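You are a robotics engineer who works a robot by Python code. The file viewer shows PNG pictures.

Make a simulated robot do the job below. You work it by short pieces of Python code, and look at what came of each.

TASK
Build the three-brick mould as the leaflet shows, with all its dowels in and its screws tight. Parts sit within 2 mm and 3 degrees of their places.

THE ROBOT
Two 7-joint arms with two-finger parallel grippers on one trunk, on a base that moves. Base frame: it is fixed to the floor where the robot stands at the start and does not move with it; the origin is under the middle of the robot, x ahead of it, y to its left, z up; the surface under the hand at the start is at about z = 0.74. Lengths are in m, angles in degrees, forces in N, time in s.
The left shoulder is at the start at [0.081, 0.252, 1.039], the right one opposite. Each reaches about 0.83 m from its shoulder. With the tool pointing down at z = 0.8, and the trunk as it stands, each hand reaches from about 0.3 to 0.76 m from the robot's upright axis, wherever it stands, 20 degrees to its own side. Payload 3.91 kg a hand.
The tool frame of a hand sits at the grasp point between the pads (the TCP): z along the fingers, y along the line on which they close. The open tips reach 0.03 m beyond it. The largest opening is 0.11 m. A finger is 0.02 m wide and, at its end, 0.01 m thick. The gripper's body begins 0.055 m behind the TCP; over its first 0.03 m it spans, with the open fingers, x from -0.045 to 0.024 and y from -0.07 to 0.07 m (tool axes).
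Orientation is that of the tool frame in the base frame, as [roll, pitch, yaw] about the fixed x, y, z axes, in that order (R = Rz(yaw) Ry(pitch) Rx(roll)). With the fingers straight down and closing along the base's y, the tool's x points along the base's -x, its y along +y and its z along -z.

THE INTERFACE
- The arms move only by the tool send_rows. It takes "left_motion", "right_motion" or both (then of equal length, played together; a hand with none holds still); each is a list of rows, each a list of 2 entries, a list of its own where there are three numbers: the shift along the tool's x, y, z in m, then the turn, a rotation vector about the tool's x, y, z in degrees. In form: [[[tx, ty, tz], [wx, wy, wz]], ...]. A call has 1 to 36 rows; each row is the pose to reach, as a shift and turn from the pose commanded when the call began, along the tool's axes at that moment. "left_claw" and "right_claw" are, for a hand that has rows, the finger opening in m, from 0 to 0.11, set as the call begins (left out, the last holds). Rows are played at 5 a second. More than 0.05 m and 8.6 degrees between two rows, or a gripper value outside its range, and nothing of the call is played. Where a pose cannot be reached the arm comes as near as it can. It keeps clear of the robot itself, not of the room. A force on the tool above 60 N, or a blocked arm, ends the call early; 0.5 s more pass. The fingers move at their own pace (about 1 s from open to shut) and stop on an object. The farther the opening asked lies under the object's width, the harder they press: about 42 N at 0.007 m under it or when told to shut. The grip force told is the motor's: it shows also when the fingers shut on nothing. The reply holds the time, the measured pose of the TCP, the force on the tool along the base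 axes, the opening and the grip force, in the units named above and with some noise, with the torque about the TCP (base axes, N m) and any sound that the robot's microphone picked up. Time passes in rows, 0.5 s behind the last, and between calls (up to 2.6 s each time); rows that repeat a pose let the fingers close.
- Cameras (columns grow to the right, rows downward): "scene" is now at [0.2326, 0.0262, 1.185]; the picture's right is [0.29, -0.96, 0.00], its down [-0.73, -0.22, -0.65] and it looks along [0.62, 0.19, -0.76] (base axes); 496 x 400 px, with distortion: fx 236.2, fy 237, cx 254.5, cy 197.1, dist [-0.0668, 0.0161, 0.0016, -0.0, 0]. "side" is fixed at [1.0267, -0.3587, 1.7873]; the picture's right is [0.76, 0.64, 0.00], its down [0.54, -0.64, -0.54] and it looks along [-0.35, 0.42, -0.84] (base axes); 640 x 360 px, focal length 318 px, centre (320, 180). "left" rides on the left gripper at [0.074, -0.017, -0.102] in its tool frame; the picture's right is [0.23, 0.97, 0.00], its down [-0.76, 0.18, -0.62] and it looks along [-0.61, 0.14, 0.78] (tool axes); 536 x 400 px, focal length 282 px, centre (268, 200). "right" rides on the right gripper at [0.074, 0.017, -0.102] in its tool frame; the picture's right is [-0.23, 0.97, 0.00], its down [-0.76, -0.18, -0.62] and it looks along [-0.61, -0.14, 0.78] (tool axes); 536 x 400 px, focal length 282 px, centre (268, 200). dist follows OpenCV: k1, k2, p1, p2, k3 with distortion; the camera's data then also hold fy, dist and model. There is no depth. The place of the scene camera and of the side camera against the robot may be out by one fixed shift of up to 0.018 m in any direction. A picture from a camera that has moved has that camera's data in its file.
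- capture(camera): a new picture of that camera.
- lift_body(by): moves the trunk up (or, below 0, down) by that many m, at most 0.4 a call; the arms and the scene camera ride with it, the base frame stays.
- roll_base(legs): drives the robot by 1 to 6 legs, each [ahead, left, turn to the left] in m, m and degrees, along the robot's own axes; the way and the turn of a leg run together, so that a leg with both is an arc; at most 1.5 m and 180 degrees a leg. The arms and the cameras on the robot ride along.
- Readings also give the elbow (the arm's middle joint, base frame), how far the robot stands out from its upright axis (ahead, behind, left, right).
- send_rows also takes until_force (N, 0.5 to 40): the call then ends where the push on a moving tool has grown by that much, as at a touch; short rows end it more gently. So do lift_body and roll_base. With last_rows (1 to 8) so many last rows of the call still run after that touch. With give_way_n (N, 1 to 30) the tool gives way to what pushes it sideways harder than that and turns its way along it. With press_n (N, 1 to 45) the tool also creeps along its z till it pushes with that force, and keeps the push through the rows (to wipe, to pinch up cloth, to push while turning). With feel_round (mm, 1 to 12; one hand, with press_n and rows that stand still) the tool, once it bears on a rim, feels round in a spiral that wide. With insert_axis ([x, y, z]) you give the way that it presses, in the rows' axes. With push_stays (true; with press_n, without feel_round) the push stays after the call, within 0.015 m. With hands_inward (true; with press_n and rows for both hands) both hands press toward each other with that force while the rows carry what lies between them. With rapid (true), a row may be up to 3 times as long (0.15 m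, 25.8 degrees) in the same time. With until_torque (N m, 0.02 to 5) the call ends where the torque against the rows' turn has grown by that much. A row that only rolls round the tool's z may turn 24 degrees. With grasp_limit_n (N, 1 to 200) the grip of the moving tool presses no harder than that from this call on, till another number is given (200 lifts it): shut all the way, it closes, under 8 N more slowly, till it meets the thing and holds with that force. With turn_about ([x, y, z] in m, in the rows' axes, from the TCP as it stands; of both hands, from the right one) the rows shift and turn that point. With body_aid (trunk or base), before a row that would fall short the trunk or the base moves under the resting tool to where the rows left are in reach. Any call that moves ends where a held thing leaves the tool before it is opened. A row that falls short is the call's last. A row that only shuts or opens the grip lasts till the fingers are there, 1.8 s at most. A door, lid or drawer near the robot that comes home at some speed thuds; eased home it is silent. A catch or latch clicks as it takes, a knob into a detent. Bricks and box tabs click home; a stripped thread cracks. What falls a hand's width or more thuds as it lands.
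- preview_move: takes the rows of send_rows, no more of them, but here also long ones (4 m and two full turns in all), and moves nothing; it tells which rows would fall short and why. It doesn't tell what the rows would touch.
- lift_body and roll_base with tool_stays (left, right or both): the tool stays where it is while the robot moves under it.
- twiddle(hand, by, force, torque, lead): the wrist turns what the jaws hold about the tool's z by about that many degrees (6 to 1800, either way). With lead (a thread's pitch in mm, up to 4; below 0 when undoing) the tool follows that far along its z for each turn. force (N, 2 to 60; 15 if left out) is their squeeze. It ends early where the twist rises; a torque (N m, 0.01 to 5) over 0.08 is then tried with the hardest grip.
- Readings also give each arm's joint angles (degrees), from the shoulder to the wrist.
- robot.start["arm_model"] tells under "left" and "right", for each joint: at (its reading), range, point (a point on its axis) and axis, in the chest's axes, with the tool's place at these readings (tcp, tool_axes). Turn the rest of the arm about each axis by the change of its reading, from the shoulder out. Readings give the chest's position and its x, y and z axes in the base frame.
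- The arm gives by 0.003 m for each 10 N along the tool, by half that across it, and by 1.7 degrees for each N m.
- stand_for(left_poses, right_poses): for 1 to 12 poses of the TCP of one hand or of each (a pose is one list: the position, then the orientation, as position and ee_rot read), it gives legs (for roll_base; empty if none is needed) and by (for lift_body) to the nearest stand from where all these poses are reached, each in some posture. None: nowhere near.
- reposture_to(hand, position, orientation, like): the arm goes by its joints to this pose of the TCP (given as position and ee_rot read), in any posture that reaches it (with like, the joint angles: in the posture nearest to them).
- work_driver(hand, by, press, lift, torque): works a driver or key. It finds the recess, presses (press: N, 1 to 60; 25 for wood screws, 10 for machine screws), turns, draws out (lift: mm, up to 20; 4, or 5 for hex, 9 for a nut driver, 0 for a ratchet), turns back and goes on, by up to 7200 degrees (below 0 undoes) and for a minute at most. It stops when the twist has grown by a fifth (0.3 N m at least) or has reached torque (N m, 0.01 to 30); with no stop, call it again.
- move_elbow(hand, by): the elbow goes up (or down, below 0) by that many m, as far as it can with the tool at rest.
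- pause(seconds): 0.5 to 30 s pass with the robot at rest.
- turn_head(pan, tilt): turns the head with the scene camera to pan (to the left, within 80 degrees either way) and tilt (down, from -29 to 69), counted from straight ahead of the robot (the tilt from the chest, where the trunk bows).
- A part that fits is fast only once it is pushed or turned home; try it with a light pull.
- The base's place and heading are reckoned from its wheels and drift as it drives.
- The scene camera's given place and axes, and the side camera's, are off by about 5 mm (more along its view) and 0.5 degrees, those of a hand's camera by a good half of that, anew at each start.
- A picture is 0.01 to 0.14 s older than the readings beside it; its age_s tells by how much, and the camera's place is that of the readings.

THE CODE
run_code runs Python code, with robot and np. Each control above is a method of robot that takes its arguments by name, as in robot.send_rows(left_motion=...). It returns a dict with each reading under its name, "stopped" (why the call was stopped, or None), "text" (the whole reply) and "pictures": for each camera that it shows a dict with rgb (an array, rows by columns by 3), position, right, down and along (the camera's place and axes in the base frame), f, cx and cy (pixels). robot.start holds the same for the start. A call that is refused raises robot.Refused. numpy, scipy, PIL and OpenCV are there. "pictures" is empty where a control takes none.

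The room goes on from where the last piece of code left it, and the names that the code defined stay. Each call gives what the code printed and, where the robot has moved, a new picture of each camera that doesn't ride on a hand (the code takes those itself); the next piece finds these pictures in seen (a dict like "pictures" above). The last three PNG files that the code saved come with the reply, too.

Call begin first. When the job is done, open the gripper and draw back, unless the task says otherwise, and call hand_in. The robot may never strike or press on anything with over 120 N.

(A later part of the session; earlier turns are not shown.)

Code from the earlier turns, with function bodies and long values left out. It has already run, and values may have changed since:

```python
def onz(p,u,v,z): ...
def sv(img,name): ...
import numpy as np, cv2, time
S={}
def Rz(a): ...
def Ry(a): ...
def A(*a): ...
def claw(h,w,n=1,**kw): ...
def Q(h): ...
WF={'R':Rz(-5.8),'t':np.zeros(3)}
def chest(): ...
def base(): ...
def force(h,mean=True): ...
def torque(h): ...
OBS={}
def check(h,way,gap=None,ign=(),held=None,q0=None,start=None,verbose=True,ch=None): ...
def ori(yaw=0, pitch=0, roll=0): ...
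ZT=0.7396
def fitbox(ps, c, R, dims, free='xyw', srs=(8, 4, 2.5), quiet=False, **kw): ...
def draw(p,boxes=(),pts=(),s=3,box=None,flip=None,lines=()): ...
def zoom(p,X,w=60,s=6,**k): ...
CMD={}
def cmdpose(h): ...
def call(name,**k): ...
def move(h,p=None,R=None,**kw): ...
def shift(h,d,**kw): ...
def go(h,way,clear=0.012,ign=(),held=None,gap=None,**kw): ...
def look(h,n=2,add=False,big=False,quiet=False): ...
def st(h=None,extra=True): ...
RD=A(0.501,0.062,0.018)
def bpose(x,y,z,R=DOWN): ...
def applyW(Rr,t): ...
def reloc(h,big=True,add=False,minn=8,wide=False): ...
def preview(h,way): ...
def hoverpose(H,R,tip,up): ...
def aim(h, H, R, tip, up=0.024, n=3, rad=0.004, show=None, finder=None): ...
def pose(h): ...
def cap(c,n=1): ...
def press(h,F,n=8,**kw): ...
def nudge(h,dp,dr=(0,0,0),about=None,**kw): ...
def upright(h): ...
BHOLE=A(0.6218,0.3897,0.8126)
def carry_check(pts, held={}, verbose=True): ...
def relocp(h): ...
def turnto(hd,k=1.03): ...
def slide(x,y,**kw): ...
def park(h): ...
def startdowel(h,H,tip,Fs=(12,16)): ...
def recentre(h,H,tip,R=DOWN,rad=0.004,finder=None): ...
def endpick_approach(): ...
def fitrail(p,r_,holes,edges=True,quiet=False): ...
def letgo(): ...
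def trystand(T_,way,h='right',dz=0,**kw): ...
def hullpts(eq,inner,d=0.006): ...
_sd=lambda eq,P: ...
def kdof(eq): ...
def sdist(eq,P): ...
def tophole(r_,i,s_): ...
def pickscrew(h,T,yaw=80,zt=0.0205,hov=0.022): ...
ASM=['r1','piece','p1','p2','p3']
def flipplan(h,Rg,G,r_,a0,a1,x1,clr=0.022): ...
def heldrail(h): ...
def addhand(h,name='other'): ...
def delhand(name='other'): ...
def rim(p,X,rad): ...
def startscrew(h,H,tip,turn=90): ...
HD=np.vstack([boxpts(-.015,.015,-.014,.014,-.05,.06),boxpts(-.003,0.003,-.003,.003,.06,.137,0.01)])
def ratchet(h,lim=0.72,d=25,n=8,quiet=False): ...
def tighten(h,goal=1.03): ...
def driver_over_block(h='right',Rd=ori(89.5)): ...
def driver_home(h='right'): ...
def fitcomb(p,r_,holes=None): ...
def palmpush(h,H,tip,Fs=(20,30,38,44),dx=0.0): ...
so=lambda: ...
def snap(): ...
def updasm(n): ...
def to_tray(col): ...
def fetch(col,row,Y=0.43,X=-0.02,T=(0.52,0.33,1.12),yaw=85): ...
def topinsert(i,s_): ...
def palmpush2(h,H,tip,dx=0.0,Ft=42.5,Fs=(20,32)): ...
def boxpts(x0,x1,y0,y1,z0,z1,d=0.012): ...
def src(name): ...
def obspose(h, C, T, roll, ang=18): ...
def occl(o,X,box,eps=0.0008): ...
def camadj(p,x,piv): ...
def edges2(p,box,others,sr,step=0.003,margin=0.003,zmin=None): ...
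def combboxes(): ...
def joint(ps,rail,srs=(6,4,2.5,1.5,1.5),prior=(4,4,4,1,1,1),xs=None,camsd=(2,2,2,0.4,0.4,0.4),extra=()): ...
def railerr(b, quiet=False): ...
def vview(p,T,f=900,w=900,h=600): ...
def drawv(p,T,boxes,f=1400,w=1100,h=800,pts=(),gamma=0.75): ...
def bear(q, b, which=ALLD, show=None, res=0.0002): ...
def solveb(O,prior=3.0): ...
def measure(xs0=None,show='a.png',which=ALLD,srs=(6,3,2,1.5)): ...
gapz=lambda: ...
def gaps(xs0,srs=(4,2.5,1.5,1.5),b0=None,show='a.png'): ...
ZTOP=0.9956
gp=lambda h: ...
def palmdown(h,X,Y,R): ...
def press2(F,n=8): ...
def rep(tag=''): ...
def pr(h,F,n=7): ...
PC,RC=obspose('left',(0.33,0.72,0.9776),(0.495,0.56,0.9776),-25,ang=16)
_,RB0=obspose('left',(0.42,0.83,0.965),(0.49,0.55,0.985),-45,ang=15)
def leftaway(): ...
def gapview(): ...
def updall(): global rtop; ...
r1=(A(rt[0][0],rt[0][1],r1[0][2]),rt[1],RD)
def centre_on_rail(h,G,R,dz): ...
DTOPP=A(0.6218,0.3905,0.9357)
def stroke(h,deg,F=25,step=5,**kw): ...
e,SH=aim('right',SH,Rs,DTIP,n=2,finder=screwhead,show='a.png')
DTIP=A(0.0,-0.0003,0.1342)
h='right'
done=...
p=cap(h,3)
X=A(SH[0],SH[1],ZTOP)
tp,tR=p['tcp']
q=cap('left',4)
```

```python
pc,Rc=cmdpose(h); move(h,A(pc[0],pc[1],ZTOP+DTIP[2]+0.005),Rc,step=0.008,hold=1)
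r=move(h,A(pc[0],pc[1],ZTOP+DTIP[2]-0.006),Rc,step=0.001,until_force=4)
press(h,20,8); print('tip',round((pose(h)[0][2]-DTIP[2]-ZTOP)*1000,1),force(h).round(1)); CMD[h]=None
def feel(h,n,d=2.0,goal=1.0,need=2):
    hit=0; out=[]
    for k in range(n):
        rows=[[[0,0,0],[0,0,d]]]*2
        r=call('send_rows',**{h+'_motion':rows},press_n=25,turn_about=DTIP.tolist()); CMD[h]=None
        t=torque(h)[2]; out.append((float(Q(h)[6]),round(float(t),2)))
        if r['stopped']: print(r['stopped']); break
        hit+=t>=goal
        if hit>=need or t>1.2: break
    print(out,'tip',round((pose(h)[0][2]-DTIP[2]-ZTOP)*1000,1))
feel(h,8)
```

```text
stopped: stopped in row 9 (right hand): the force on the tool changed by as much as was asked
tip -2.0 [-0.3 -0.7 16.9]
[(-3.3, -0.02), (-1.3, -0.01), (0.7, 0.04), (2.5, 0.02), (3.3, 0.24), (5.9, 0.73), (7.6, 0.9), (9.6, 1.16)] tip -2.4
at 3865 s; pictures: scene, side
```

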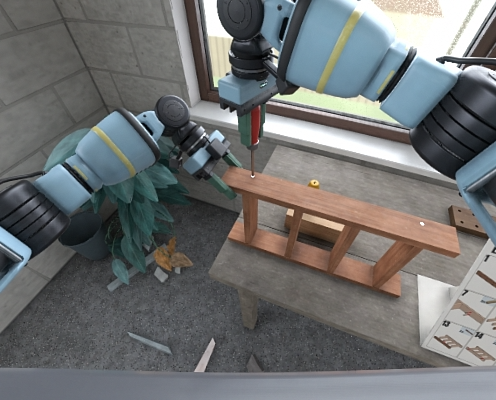

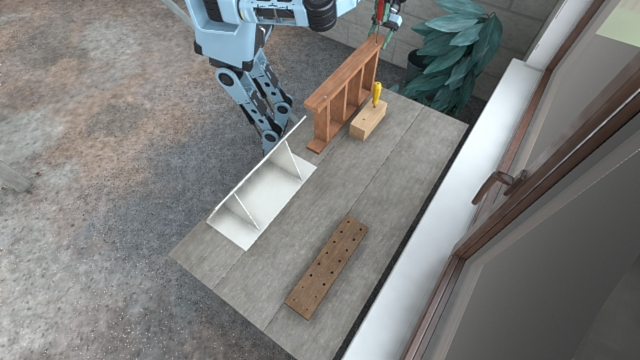

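```python
stroke(h,-20,F=10,step=5); press(h,3,5); CMD[h]=None
shift(h,[0,0,0.006],step=0.002,hold=1); shift(h,[0,0,0.045],step=0.01,hold=1); st(h,False)
OBS.pop('screw0',None)
Rd=Ry(1.0)@ori(89.5); Ph=hoverpose(BHOLE,Rd,DTIP,0.022); pc,Rc=cmdpose(h)
way=[(A(0.58,0.48,1.18),Rd),(A(Ph[0]+0.003,Ph[1],1.17),Rd),(Ph,Rd)]
print(check(h,way+[(Ph-A(0,0,0.09),Rd)],held=HD,ign=('drivers','block','table'))); print(preview(h,way+[(Ph-A(0,0,0.09),Rd)]))
go(h,way,held=HD,ign=('drivers',),clear=0.008,hold=1); st(h)
e,Hh=aim(h,BHOLE,Rd,DTIP,n=2,rad=0.005); nudge(h,A(e[0],e[1],0),hold=1)
e,Hh=aim(h,BHOLE,Rd,DTIP,n=2,rad=0.005,show='a.png'); nudge(h,A(e[0],e[1],0)*0.8,hold=1)
```

```text
stroke -20 None Tz -0.01 otherF [-2.4  0.8 -0.2] F [-1.   0.4  9.6] q7 -8.9 tip -2.4
right p [0.5265 0.6092 1.1781] z [ 0.003  0.    -1.   ] y [-1.    -0.009 -0.003] F [-0.2  0.  -0.7] T [-0.   -0.03 -0.04] gap 0.027 gf 42.4
  check right ikfail 0 q [ 84.  36. -85.  74.  77. -80. -29.] [('p2/body', 0.01), ('r2top/body', 0.01), ('r2top/arm', 0.033), ('p2/arm', 0.036)]
(np.float64(0.010446858655070557), 0, array([ 84.2161,  35.8201, -85.0337,  74.2482,  76.987 , -79.5459, -29.4645]))
every row is in reach
right p [0.6237 0.3896 0.9683] z [-0.017 -0.005 -1.   ] y [-1.     0.006  0.017] F [ 0.3 -0.1 -1.1] T [ 0.01 -0.01  0.  ] gap 0.0266 gf 42.3
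    q [96.8, 38.7, -90.2, 80.7, 85.7, -84.8, -26.4] elbow [0.462 0.136 1.193]
  hole [0.622  0.3884 0.8126] d 10.2 q 0.66 hole-tip [ -0.5  -1.9 -21.8] tilt [ 0.08 -0.15 -0.18]
  hole [0.6228 0.3862 0.8126] d 10.1 q 0.66 hole-tip [ -0.5  -1.9 -19.6] tilt [ 0.17 -0.06 -0.15]
  hole [0.6213 0.3867 0.8126] d 9.9 q 0.63 hole-tip [  0.1  -1.  -17.4] tilt [ 0.2  -0.12 -0.12]
  hole [0.6217 0.3889 0.8126] d 10.1 q 0.64 hole-tip [  0.3  -0.1 -18.5] tilt [ 0.15 -0.12 -0.16]
at 3876 s; pictures: scene, side, a.png
```

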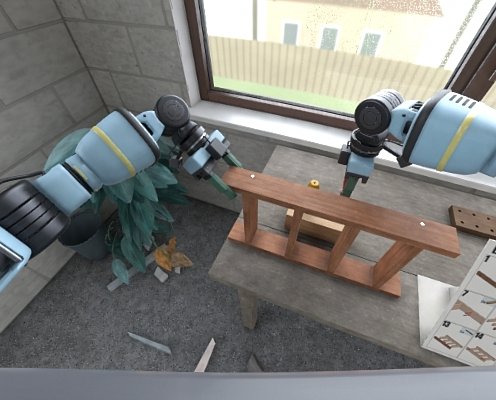

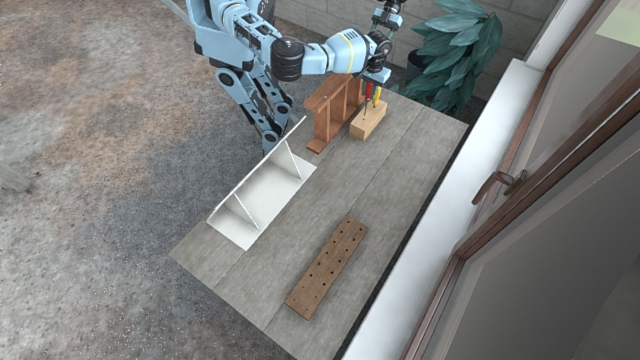

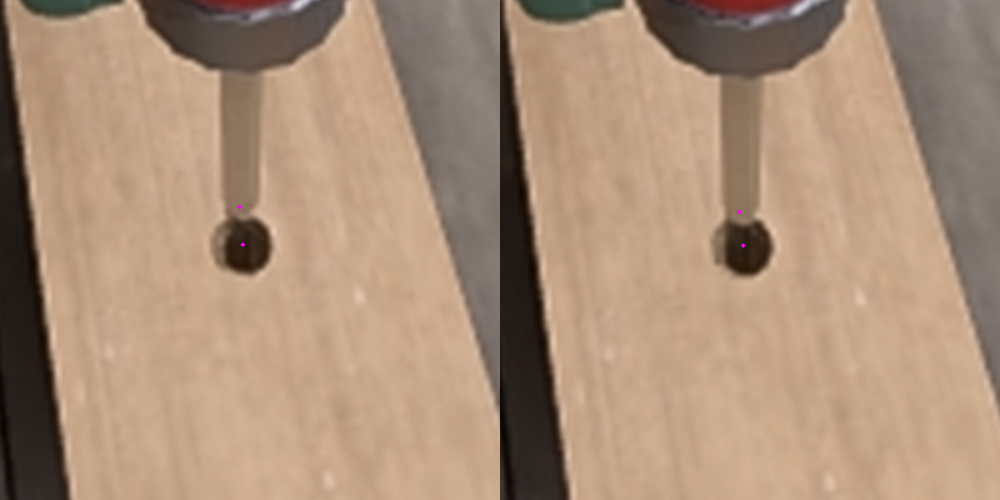

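```python
pc,Rc=cmdpose(h)
r=move(h,A(pc[0]-0.0005,pc[1],0.873),Rc,step=0.004,until_force=4); st(h,False); st('left',False)
assert r['stopped'] and pose(h)[0][2]<0.886
claw(h,0.05,2); CMD[h]=None; pc,Rc=cmdpose(h)
go(h,[(A(pc[0]+0.001,pc[1],1.07),Rc)],ign=('drivers',),clear=0.006,step=0.012,hold=1); st(h,False)
p=look(h,2); sv(zoom(p,DTOPP-A(0,0,0.03),70,5,pts=[DTOPP,BHOLE]),'a.png')
```

```text
stopped: stopped in row 23 (right hand): the force on the tool changed by as much as was asked
right p [0.622  0.3879 0.8813] z [-0.017 -0.003 -1.   ] y [-1.     0.006  0.017] F [0.5 0.9 1. ] T [ 0.07 -0.04  0.01] gap 0.0266 gf 42.1
left p [0.5118 0.6565 0.985 ] z [-0.004 -0.708 -0.706] y [ 1.    -0.004 -0.002] F [-0.5 -1.  -0.1] T [-0.03 -0.02 -0.1 ] gap 0.0619 gf 42.0
right p [0.6237 0.3871 1.0702] z [-0.017 -0.003 -1.   ] y [-1.     0.006  0.017] F [ 0.3  0.2 -0.6] T [0.03 0.01 0.  ] gap 0.0497 gf 0.0
  loc right n 182 inl 172 med 0.07 d [-1.16  0.74  0.84  0.02 -0.04  0.11]
at 3885 s; pictures: scene, side, a.png
```

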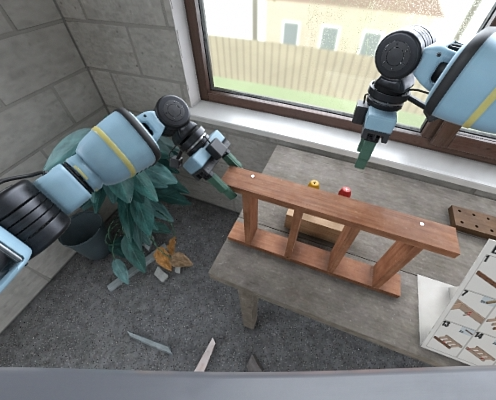

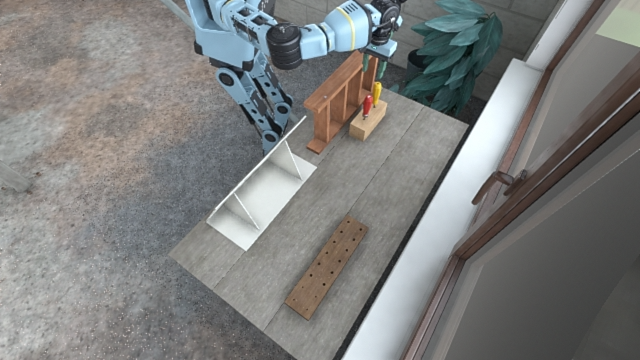

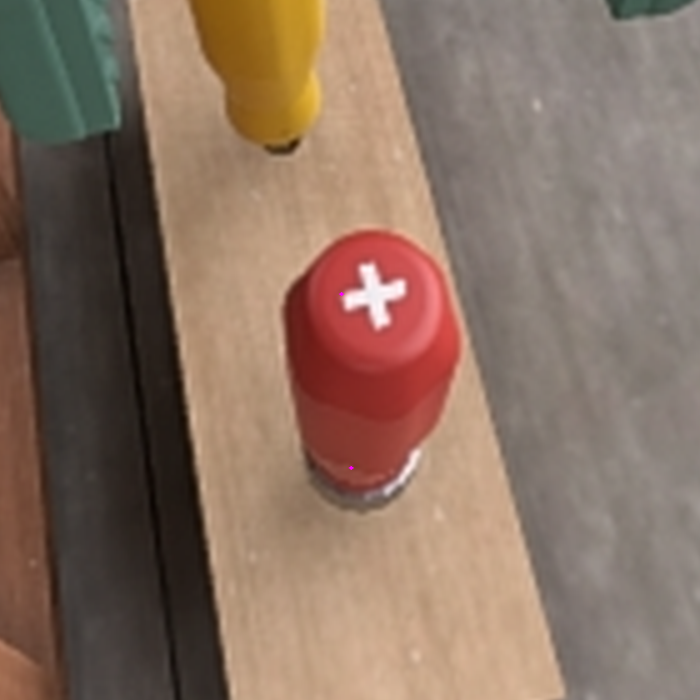

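```python
claw('left',0.085,2); CMD['left']=None; pc,Rc=cmdpose('left'); move('left',pc-Rc[:,2]*0.08,Rc,step=0.01,hold=1)
delhand()
go('left',[(A(0.44,0.76,1.12),ori(-60)),bpose(0.42,0.33,1.14)],claw=0.05)
go('right',[(A(0.60,0.37,1.13),ori(60)),bpose(0.52,-0.20,1.14)])
assert carry_check([(base()[0],base()[1],0),(-0.06,0.05,0)])>0.04
turnto(0); slide(-0.06,0.05); p=relocp('right'); print(base())
Tl=A(0.405,-0.14,0.80)
for roll in(0,180,90,-90):
    P_,R_=obspose('right',Tl+A(-0.17,0,0.16),Tl,roll,ang=18)
    print(roll,P_.round(3),check('right',[(A(0.30,-0.16,1.08),ori(0)),(P_,R_)],gap=0.11)[:2])
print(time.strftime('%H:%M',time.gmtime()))
```

```text
carry [(('right', 'leaflet'), 0.088), (('right', 'r2top'), 0.114), (('left', 'r2top'), 0.115), (('right', 'p1'), 0.121)]
  coarse z 37.0 ang 6.00 [83. 90. -0.]
  loc: too few matches 2
Traceback (most recent call last):
  File "code317", line 6, in <module>
    turnto(0); slide(-0.06,0.05); p=relocp('right'); print(base())
                                    ~~~~~~^^^^^^^^^
  File "code120", line 2, in relocp
    b0=base(); p=reloc(h,wide=True); print('  drift',((base()-b0)*A(1000,1000,1)).round(1)); return p
                 ~~~~~^^^^^^^^^^^^^
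RuntimeError: no localisation
at 3901 s; pictures: scene, side
```

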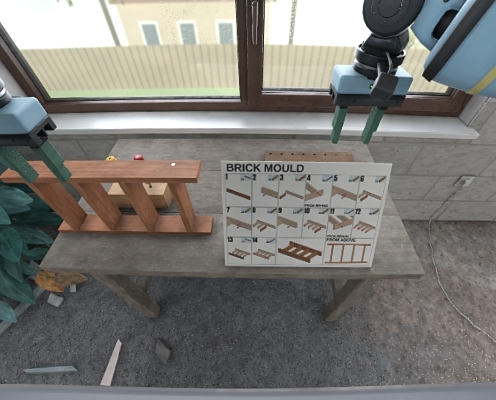

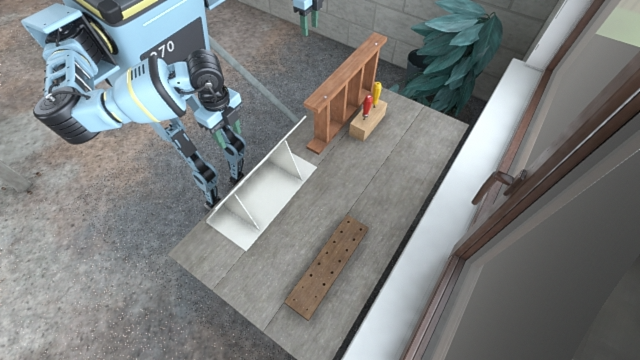

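```python
Tl=A(0.40,-0.12,0.795)
P_,R_=obspose('right',Tl+A(-0.16,0,0.17),Tl,180,ang=17); print(P_,R_.round(2))
way=[(A(0.34,-0.15,1.13),ori(0)),(A(0.31,-0.14,1.0),R_),(P_,R_)]
print(check('right',way,gap=0.11)); print(preview('right',way))
go('right',way,claw=0.11,gap=0.11,clear=0.03,hold=2)
p=cap('right',5); sv(drawv(p,Tl,[],f=900,w=1500,h=800,gamma=1),'a.png'); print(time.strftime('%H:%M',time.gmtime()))
```

```text
[ 0.3522 -0.1242  0.9053] [[-0.9  -0.06  0.44]
 [-0.    0.99  0.12]
 [-0.44  0.11 -0.89]]
  check right ikfail 11 q [ 119.   52. -146.  139.   26.  -57.  116.] [('leaflet/fing', 0.05), ('leaflet/body', 0.094), ('table/fing', 0.127), ('leaflet/arm', 0.135)]
(np.float64(0.05035511130814161), 11, array([ 118.6431,   51.9652, -145.7058,  139.4876,   25.8694,  -56.8987,  116.0029]))
right hand would fall short: row 4, 5, 6, 7 (row 4: joint 4 at its end (1 is at the shoulder); short by 0.011 m and 2.0 degrees; another posture of the arm reaches the last pose; with body_aid the robot looks for a place from which the rows are in reach)
  check right ikfail 11 q [ 119.   52. -146.  139.   26.  -57.  116.] [('leaflet/fing', 0.05), ('leaflet/body', 0.094), ('table/fing', 0.127), ('leaflet/arm', 0.135)]
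right hand would fall short: row 4, 5, 6, 7 (row 4: joint 4 at its end (1 is at the shoulder); short by 0.011 m and 2.0 degrees; another posture of the arm reaches the last pose; with body_aid the robot looks for a place from which the rows are in reach)
Traceback (most recent call last):
  File "code318", line 5, in <module>
    go('right',way,claw=0.11,gap=0.11,clear=0.03,hold=2)
    ~~^^^^^^^^^^^^^^^^^^^^^^^^^^^^^^^^^^^^^^^^^^^^^^^^^^
RuntimeError: path not clear
at 3901 s; pictures: scene, side
```

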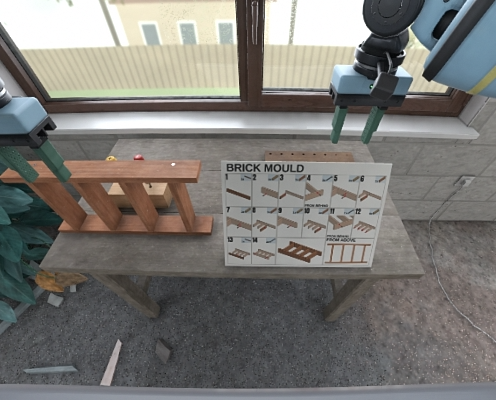

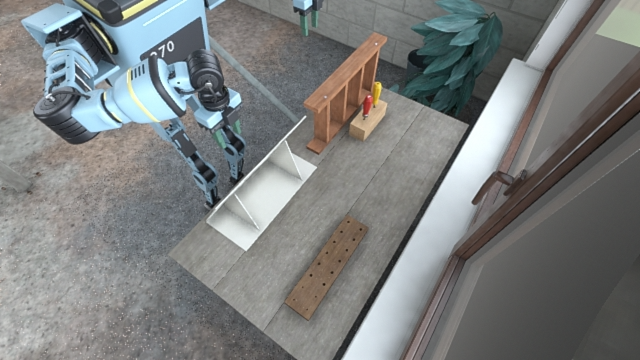

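```python
slide(-0.16,0.05)
way=[(A(0.34,-0.15,1.13),ori(0)),(A(0.33,-0.13,1.0),R_),(P_,R_)]
print(check('right',way,gap=0.11)); go('right',way,claw=0.11,gap=0.11,clear=0.03,hold=2)
p=cap('right',5); sv(drawv(p,Tl,[],f=900,w=1500,h=800,gamma=1),'a.png')
```

```text
check right ikfail 0 q [ 87.  51. -96. 112.  47. -62.  77.] [('leaflet/fing', 0.05), ('leaflet/body', 0.094), ('table/fing', 0.127), ('leaflet/arm', 0.135)]
(np.float64(0.05035511130814161), 0, array([ 86.5942,  50.9509, -95.8076, 111.8763,  46.9064, -61.7315,  77.0636]))
at 3906 s; pictures: scene, side, a.png
```

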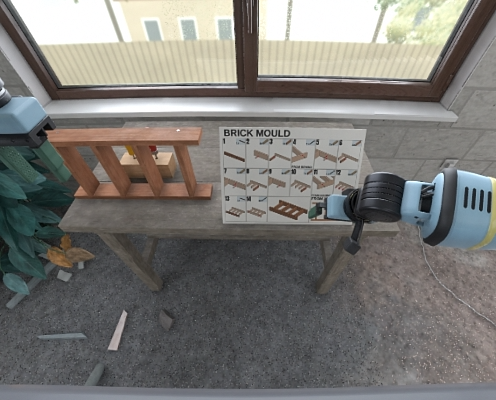

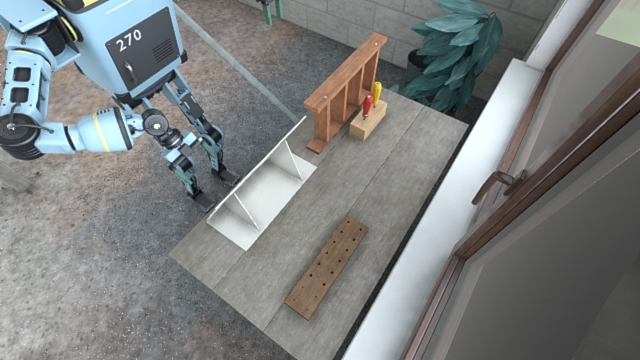

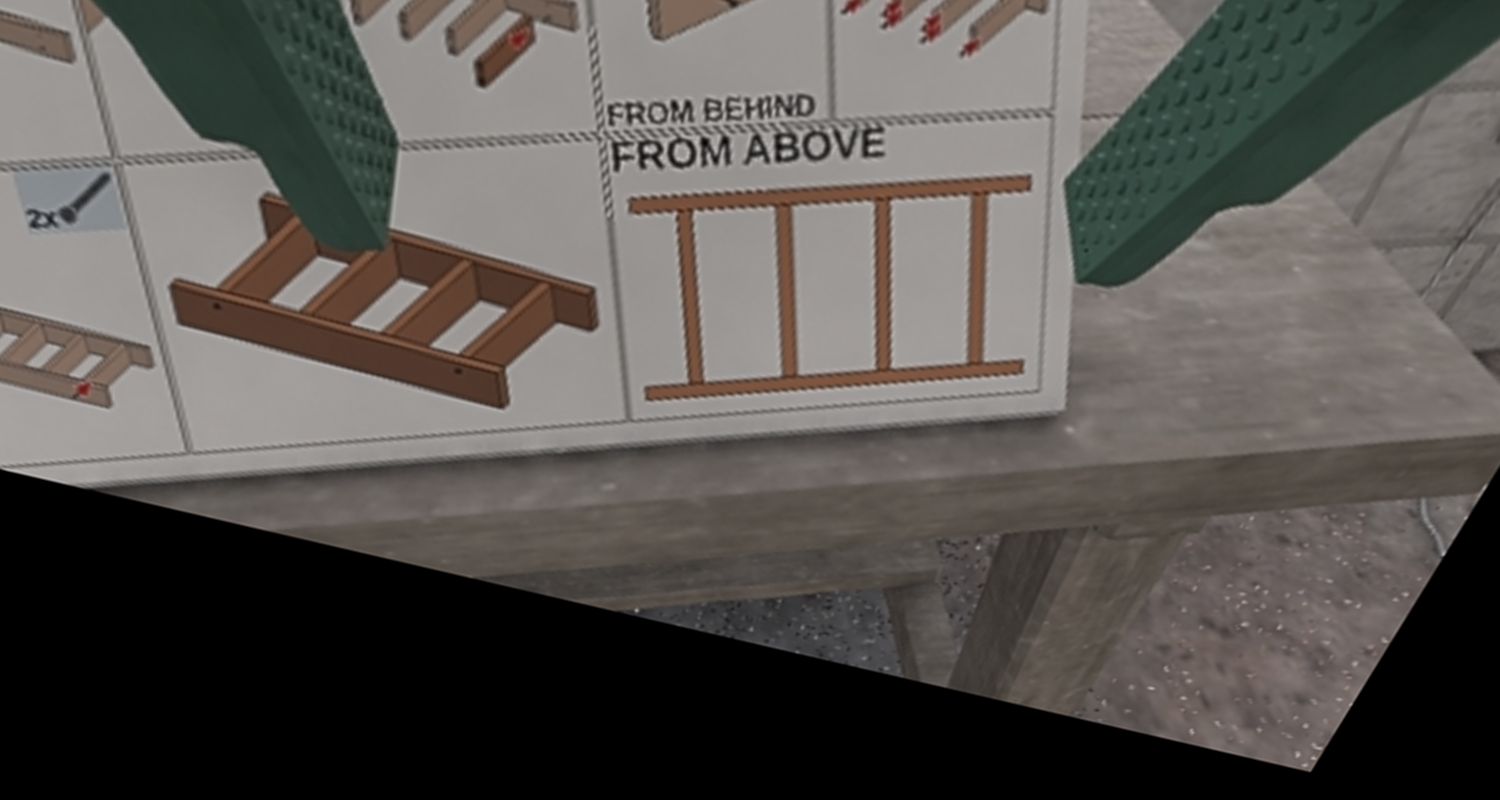

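```python
print(src('path2')); print(src('go')); print(src('path')); print(src('goto'))
go('right',[(A(0.33,-0.13,1.0),R_),(A(0.34,-0.15,1.13),ori(0)),bpose(0.50,-0.22,1.14)],claw=0.05,clear=0.03)
print(chest(),base())
for dz in(-0.06,-0.14):
  for yaw in(0,180):
    for h_,Y_ in(('left',0.42+0.1846),('right',0.42-0.1846)):
        RF=lambda a:Ry(-a)@ori(yaw)
        way=[(A(0.36,Y_,1.08),ori(yaw*0.5*(1 if h_=='right' else 1))),(A(0.36,Y_,1.05),RF(0)),(A(0.36,Y_,0.95),RF(45)),(A(0.38,Y_,0.868),RF(90)),(A(0.47,Y_,0.868),RF(90)),(A(0.47,Y_,0.95),RF(90)),(A(0.44,Y_,1.02),RF(45)),(A(0.42,Y_,1.10),RF(0))]
        print(dz,yaw,end=''); trystand((-0.16,0.42,0),way[:5],h=h_,dz=dz,gap=0.05,ign=ASM+['r2top'] if isinstance(ASM,list) else tuple(ASM)+('r2top',))
```

```text
code25: def path2(ways,step=0.03,astep=6.0,claws={},hold=0,**kw):
    P0={h:cmdpose(h) for h in ways}
    rows={h:[] for h in ways}; cur=dict(P0)
    for i in range(len(list(ways.values())[0])):
        n=max(len(mkrows(*cur[h],[w[i]],step,astep)) for h,w in ways.items())
        for h,w in ways.items():
            pp,RR=cur[h]; p=pp if w[i][0] is None else np.array(w[i][0],float); R=RR if w[i][1] is None else w[i][1]; ww=rv(RR.T@R)
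            rows[h]+=[(pp+(p-pp)*k/n,RR@RV(ww*k/n)) for k in range(1,n+1)]; cur[h]=(p,R)
    for h in rows: rows[h]+=[rows[h][-1]]*hold
    first=True; N=len(list(rows.values())[0]); i=0
    while i<N:
        j=min(N,i+36)
        for h in rows:
            for m in range(i+1,j):
                if np.linalg.norm(rv(P0[h][1].T@rows[h][m][1]))>150: j=m; break
        k={h+'_motion':rel(*P0[h],rows[h][i:j]) for h in rows}
        if first: k.update({h+'_claw':w for h,w in claws.items() if w is not None})
        r=call('send_rows',**k,**kw); first=False
        for h in rows: P0[h]=rows[h][j-1]; setcmd(h,*P0[h])
        if r['stopped'] or any(s in kw for s in SOFT):
            for h in rows: CMD[h]=None
        if r['stopped']: print('  stopped:',r['stopped'].replace('; the commanded pose now lies on the row\'s line, as far along as the tool got','')); return r
        i=j
    for h in rows:
        if CMD.get(h) is not None:
            p,R=pose(h); pc,Rc=cmdpose(h); e=np.linalg.norm(p-pc); a=np.linalg.norm(rv(R@Rc.T)); F=np.linalg.norm(force(h))
            if e>0.004+F*0.0003 or a>2.5: print('  !!',h,'off its aim by',((p-pc)*1000).round(1),round(a,1),'F',force(h).round(1))
            elif F<2.5 and np.linalg.norm(torque(h))<0.1 and len(rows[h])>2: setcmd(h,pc+0.25*(p-pc),RV(0.25*rv(R@Rc.T))@Rc)
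    return r

code18: def go(h,way,clear=0.012,ign=(),held=None,gap=None,**kw):
    if gap is None and kw.get('claw') is not None: gap=max(kw['claw'],S[h+'_finger_gap'])
    d,f,q=check(h,way,ign=ign,held=held,gap=gap,verbose=False)
    t=preview(h,way)
    if d<clear or 'every row' not in t:
        check(h,way,ign=ign,held=held,gap=gap); print(t); raise RuntimeError('path not clear')
    r=path(h,way,**kw)
    if r['stopped'] and 'until_force' not in kw: st(h); raise RuntimeError('stopped')
    return r

code18: def path(h,way,claw=None,**kw): return path2({h:way},claws={h:claw},**kw)

code20: def goto(x,y,hd,**kw):
    b=base(); d=Rz(-b[2])@A(x-b[0],y-b[1],0); legs=[]
    if np.hypot(d[0],d[1])>0.004: legs.append([float(d[0]),float(d[1]),0])
    if abs(hd-b[2])>0.8: legs.append([0,0,float(hd-b[2])])
    if not legs: return
    r=call('roll_base',legs=legs,**kw)
    if r['stopped']: raise RuntimeError('base stopped: '+r['stopped'])
    return r

(array([-0.1531,  0.0483,  1.2361]), array([[ 0.9636, -0.1031,  0.2468],
       [ 0.1   ,  0.9946,  0.0254],
       [-0.2481,  0.0002,  0.9687]])) [-0.1622  0.047   5.8314]
-0.06 0  check left ikfail 0 q [ 73.  32. -98.  84. -40. -63. 119.] [('table/cam', 0.03), ('table/arm', 0.066), ('block/fing', 0.086), ('drivers/fing', 0.102)]
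-0.06 0  check right ikfail 0 q [  77.   32. -103.   84.  -38.  -65.  122.] [('table/cam', 0.03), ('leaflet/body', 0.035), ('table/arm', 0.066), ('leaflet/fing', 0.066)]
-0.06 180  check left ikfail 30 q [ 29.   2. -14.  84. 124.  16.  60.] [('table/arm', 0.065), ('table/body', 0.083), ('block/fing', 0.086), ('drivers/fing', 0.102)]
-0.06 180  check right ikfail 0 q [  74.   32. -100.   84.  -40.  -64.  -60.] [('leaflet/body', 0.035), ('leaflet/fing', 0.066), ('table/arm', 0.066), ('leaflet/cam', 0.068)]
-0.14 0  check left ikfail 0 q [ 81.  37. -97.  96. -31. -65. 111.] [('table/cam', 0.03), ('table/arm', 0.066), ('block/fing', 0.086), ('drivers/fing', 0.102)]
-0.14 0  check right ikfail 0 q [  85.   37. -103.   96.  -29.  -67.  114.] [('table/cam', 0.03), ('leaflet/body', 0.035), ('table/arm', 0.066), ('leaflet/fing', 0.066)]
-0.14 180  check left ikfail 29 q [ 36.  14. -27.  96. 142.  34.  55.] [('table/arm', 0.056), ('table/body', 0.083), ('block/fing', 0.086), ('drivers/fing', 0.102)]
-0.14 180  check right ikfail 0 q [ 80.  38. -96.  96. -31. -65. -70.] [('leaflet/body', 0.035), ('leaflet/fing', 0.066), ('table/arm', 0.066), ('leaflet/cam', 0.068)]
at 3909 s; pictures: scene, side
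```

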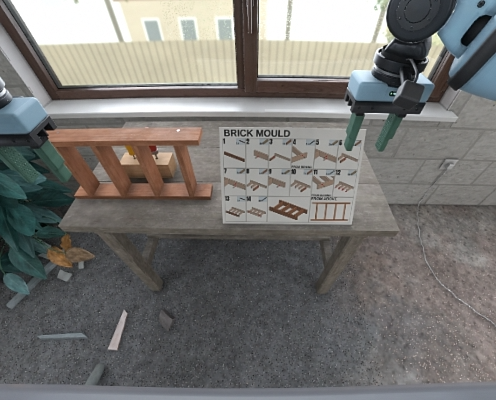

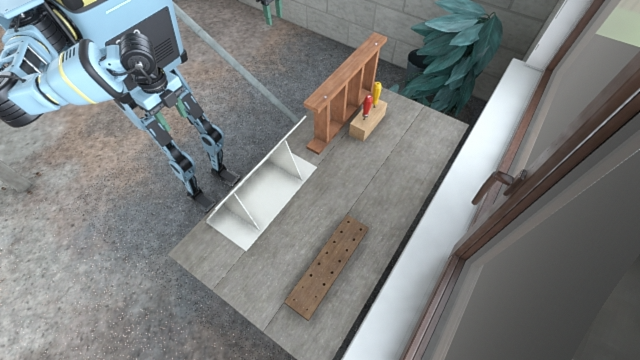

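```python
print(src('reloc')); print(src('applyW')); print(src('coarse')[:1500])
s0=robot.start['pictures']['side']['rgb']; s1=cap('side',4)['rgb']
c0=cv2.resize(s0[100:270,190:340],None,fx=4,fy=4,interpolation=cv2.INTER_CUBIC); c1=cv2.resize(s1[100:270,190:340],None,fx=4,fy=4,interpolation=cv2.INTER_CUBIC)
sv(np.hstack([c0,c1,np.clip(np.abs(c0.astype(int)-c1)*3,0,255).astype(np.uint8)]),'a.png')
sc=cap('scene',3); sv(draw(sc,boxes=combboxes()+[rtop],s=2),'b.png'); print(S['text'][-200:])
```

```text
code35: def reloc(h,big=True,add=False,minn=8,wide=False):
    if wide:
        p=cap(h,2); c=coarse(p)
        if c is None or c[2]<6: print(c); raise RuntimeError('no coarse localisation')
        print('  coarse z %.1f ang %.2f'%c[2:4],(c[4]*1000).round(0)); applyW(c[0],c[1])
    p=look(h,2,big=big)
    if p['T'] is None or p['locn']<minn: raise RuntimeError('no localisation')
    x=p['locx']; c=p['tcp'][0]; Rr=Rz(x[5] if big else 0); t=c+A(x[0],x[1],0)/1000-Rr@c
    applyW(Rr,t)
    if add: mapadd(p)
    return p

code35: def applyW(Rr,t): WF['R']=Rr@WF['R']; WF['t']=Rr@WF['t']+t

code35: def coarse(p,rng=0.09,angs=np.arange(-6,6.1,0.75)):
    (r0,r1,c0,c1),hp,m,q=tabview(p); m=m&(q>1.5); t=np.clip(hp,-0.04,0.04)*m
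    rr,cc=np.where(m)
    if len(rr)<8000: return None
    a0,a1,b0,b1=rr.min(),rr.max(),cc.min(),cc.max(); t=t[a0:a1,b0:b1].astype(np.float32)
    M=np.clip(MAP[0]/(MAP[1]+1e-9),-0.04,0.04).astype(np.float32); k=int(rng/MRES); Mp=np.pad(M,k)[r0+a0:r0+a1+2*k,c0+b0:c0+b1+2*k]
    wh=lambda z:(lambda y:y-cv2.blur(y,(21,1)))(cv2.resize(z[:z.shape[0]//2*2,:z.shape[1]//2*2],None,fx=.5,fy=.5,interpolation=cv2.INTER_AREA))
    Mp=wh(Mp); ctr=(t.shape[1]/2,t.shape[0]/2); best=[]
    for a in angs:
        tt=wh(cv2.warpAffine(t,cv2.getRotationMatrix2D(ctr,a,1),t.shape[::-1])); c=cv2.matchTemplate(Mp,tt,cv2.TM_CCORR)
        _,mx,_,(x,y)=cv2.minMaxLoc(c); best.append((mx,mx/(c.std()+1e-9),a,x,y))
    mx,z,a,x,y=max(best)
    cw=A(MB[1]-(r0+a0+ctr[1])*MRES,MB[3]-(c0+b0+ctr[0])*MRES,0); d=-A(2*y-k,2*x-k,0)*MRES
    return Rz(a),cw+d-Rz(a)@cw,z,a,d

hest position: [-0.0899, 0.0353, 1.2361]
chest axes: [[0.9254, -0.2866, -0.2481], [0.2959, 0.9552, 0.0002], [0.2369, -0.0736, 0.9687]]
head pan, tilt: [0.0, 50.0]
stops so far: 4, the hardest at 114 N
at 3909 s; pictures: a.png, b.png
```

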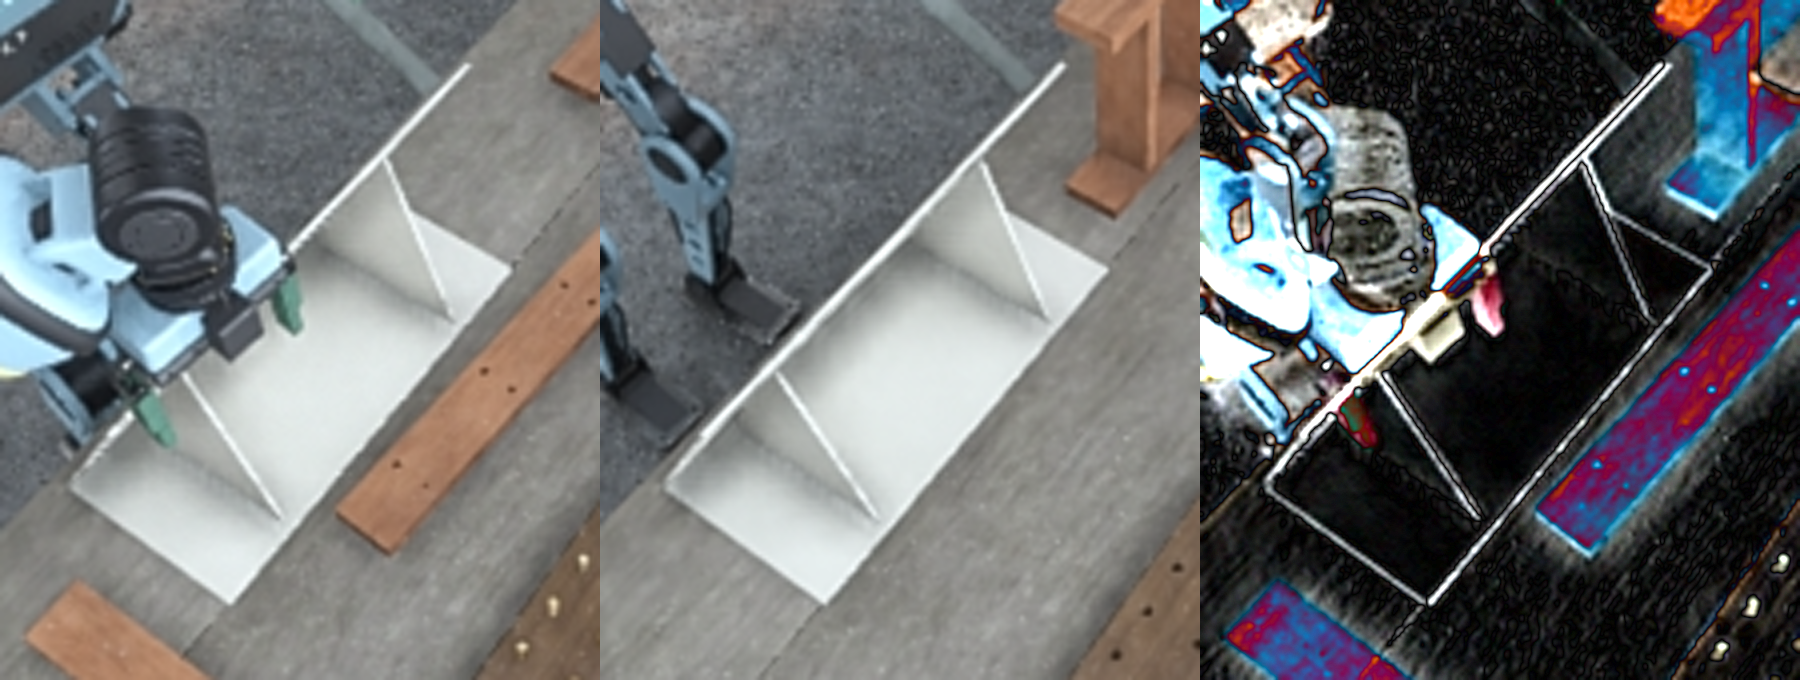

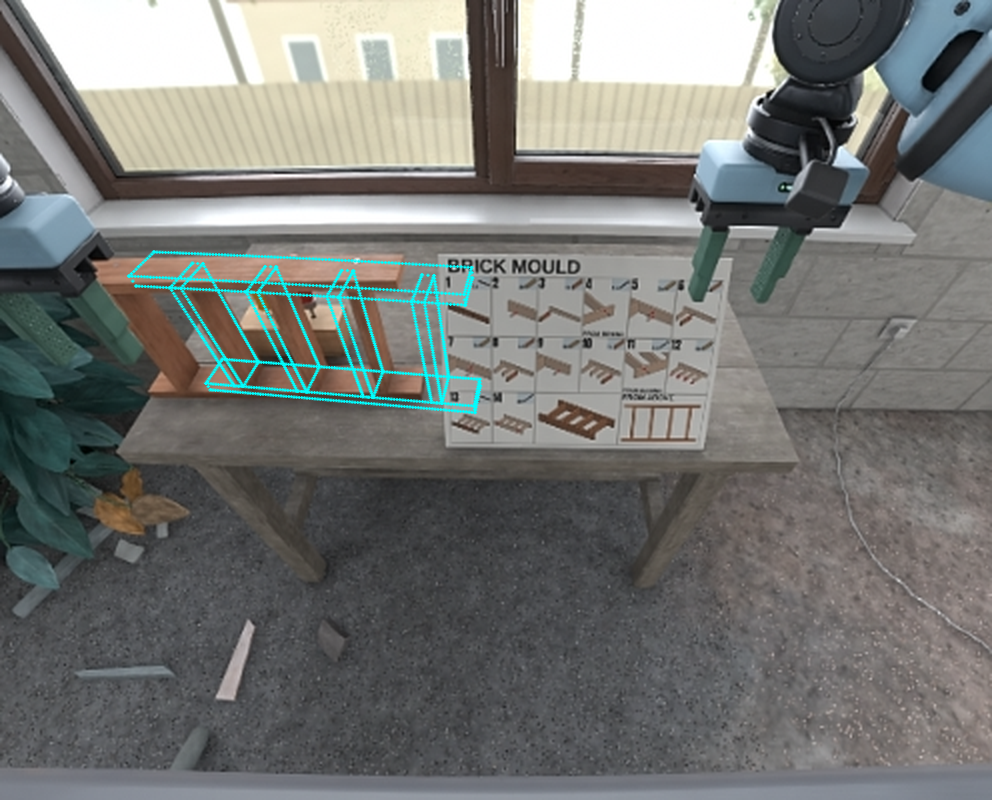

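```python
def pcorr(box):
    x0,y0,x1,y1=box; g=lambda im:cv2.resize(im[y0:y1,x0:x1].astype(np.float32).mean(2),None,fx=4,fy=4,interpolation=cv2.INTER_CUBIC)
    a,b=g(s0),g(s1); a=a-cv2.GaussianBlur(a,(0,0),12); b=b-cv2.GaussianBlur(b,(0,0),12)
    c=cv2.matchTemplate(b,a[16:-16,16:-16],cv2.TM_CCOEFF_NORMED); _,mx,_,(x,y)=cv2.minMaxLoc(c); return (x-16)/4,(y-16)/4,round(mx,2)
for n,bx in dict(floor=(80,250,160,330),floor2=(180,300,240,355),tablecorner=(165,240,205,280),leafletfoot=(225,205,275,255),leaflettop=(280,112,308,160),block=(362,105,392,140),sill=(440,200,500,300)).items(): print(n,pcorr(bx))
C_=[((117,454),A(0.358,0.683,ZT)),((797,463),A(0.358,-0.455,ZT)),((422,399),r1[0]+r1[1]@A(-0.2505,0.031,-0.009)),((403,281),rtop[0]+rtop[1]@A(-0.2505,0.031,0.009))]
Mw=np.array([onz(sc,u/2,v/2,X[2]) for (u,v),X in C_]); Tw=np.array([X for _,X in C_])
a=Mw-Mw.mean(0); b_=Tw-Tw.mean(0); ang=np.degrees(np.arctan2((a[:,0]*b_[:,1]-a[:,1]*b_[:,0]).sum(),(a[:,:2]*b_[:,:2]).sum()))
t=Tw.mean(0)-Rz(ang)@Mw.mean(0); t[2]=0; print(ang,t,((Mw@Rz(ang).T+t-Tw)*1000).round(0))
applyW(Rz(ang),t); print(base()); st()
sc=cap('scene',3); sv(draw(sc,boxes=combboxes()+[rtop],s=2),'b.png')
```

```text
floor (-0.75, 0.0, 0.87)
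floor2 (-1.0, 0.0, 0.89)
tablecorner (-1.25, 0.0, 0.8)
leafletfoot (-1.25, 0.0, 0.97)
leaflettop (-1.25, 0.0, 0.97)
block (-1.25, 0.75, 0.94)
sill (-1.5, 0.0, 0.95)
-5.0281217627842585 [-0.038  -0.0497  0.    ] [[-3.  2.  0.]
 [-2.  3.  0.]
 [ 2.  2.  0.]
 [ 3. -7.  0.]]
[-0.1954  0.0114  0.8033]
left p [0.2197 0.3486 1.1422] z [ 0.005  0.    -1.   ] y [-0.011  1.    -0.   ] F [ 0.2  0.5 -0.2] T [ 0.   -0.01 -0.02] gap 0.0497 gf 0.1
    q [106.8, 63.2, -75.1, 111.1, 97.2, -105.3, 48.7] elbow [-0.001  0.553  1.247]
right p [ 0.3085 -0.2027  1.1399] z [-0.     0.002 -1.   ] y [-0.016  1.     0.002] F [ 0.5 -0.2  0.1] T [ 0.02 -0.02 -0.01] gap 0.0501 gf 0.0
    q [111.7, 40.7, -83.5, 93.9, 96.4, -100.8, 53.9] elbow [ 0.108 -0.43   1.269]
at 3909 s; pictures: b.png
```

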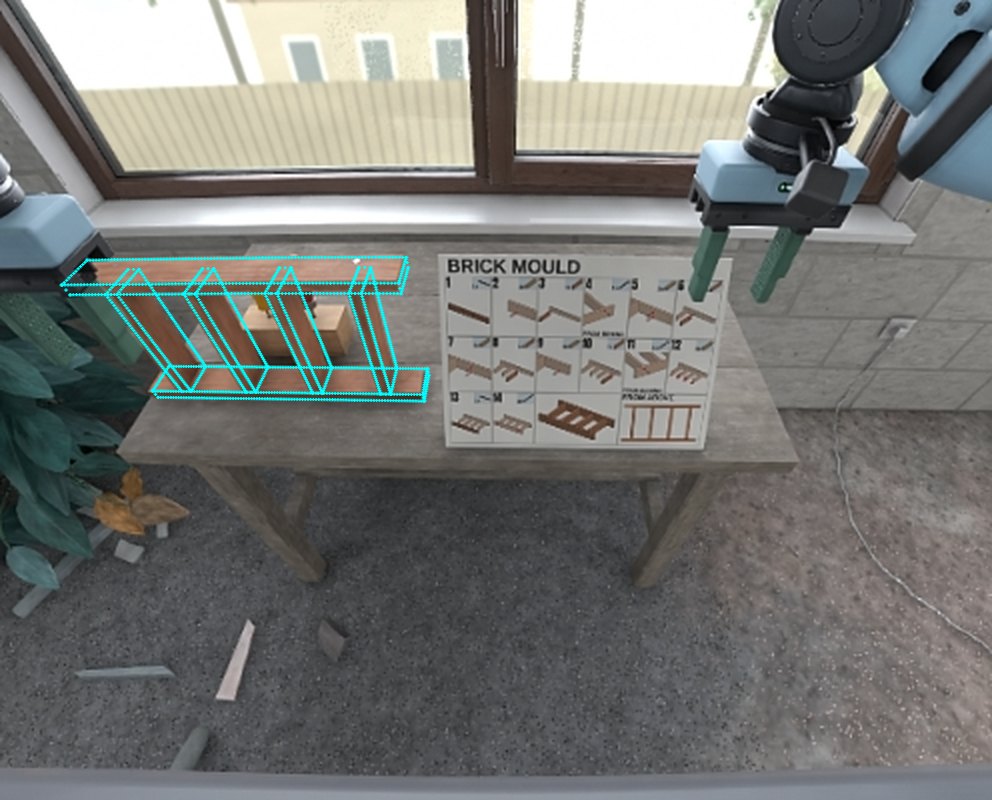

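```python
def relocp(h):
    b0=base(); W0=(WF['R'].copy(),WF['t'].copy())
    try: p=reloc(h,wide=True)
    except RuntimeError:
        WF['R'],WF['t']=W0; raise
    print('  drift',((base()-b0)*A(1000,1000,1)).round(1)); return p
assert carry_check([(-0.19,0.43,base()[2]),(-0.04,0.43,0)])>0.04
slide(-0.19,0.43); turnto(0); slide(-0.04,0.43)
call('lift_body',by=float(round(1.19-chest()[0][2],3)))
go('right',[(A(0.53,0.30,1.13),ori(0))],claw=0.085); p=relocp('right'); print(base())
rt=fitbox([p],*rtop,'xyw',srs=(5,2.5)); sv(draw(p,boxes=[rt],s=2),'c.png')
r1=(A(rt[0][0],rt[0][1],r1[0][2]),rt[1],RD); updall(); addhand('right')
way=[(A(0.43,0.82,1.10),ori(20)),(A(0.396,0.78,1.02),RB0),(A(0.38,0.70,0.96),RB0),(PC,RC)]
go('left',way,claw=0.0,hold=2); q=gapview()
```

```text
carry [(('right', 'leaflet'), 0.088), (('right', 'r2top'), 0.114), (('left', 'r2top'), 0.117), (('right', 'p3'), 0.121)]
  coarse z 18.8 ang 0.00 [-6. 13. -0.]
  loc right n 128 inl 113 med 0.07 d [ 0.53  1.   -0.95 -0.06 -0.01 -0.19]
  drift [-5.  15.9 -0.2]
[-0.0431  0.4504  0.2151]
  box c [0.5106 0.4269 0.9866] rv [ 0.    0.   89.74] dims [0.501 0.062 0.018] n 128 med 0.11 sd [0.07 0.15 0.03]
at 3927 s; pictures: scene, side, c.png, a.png, b.png
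```

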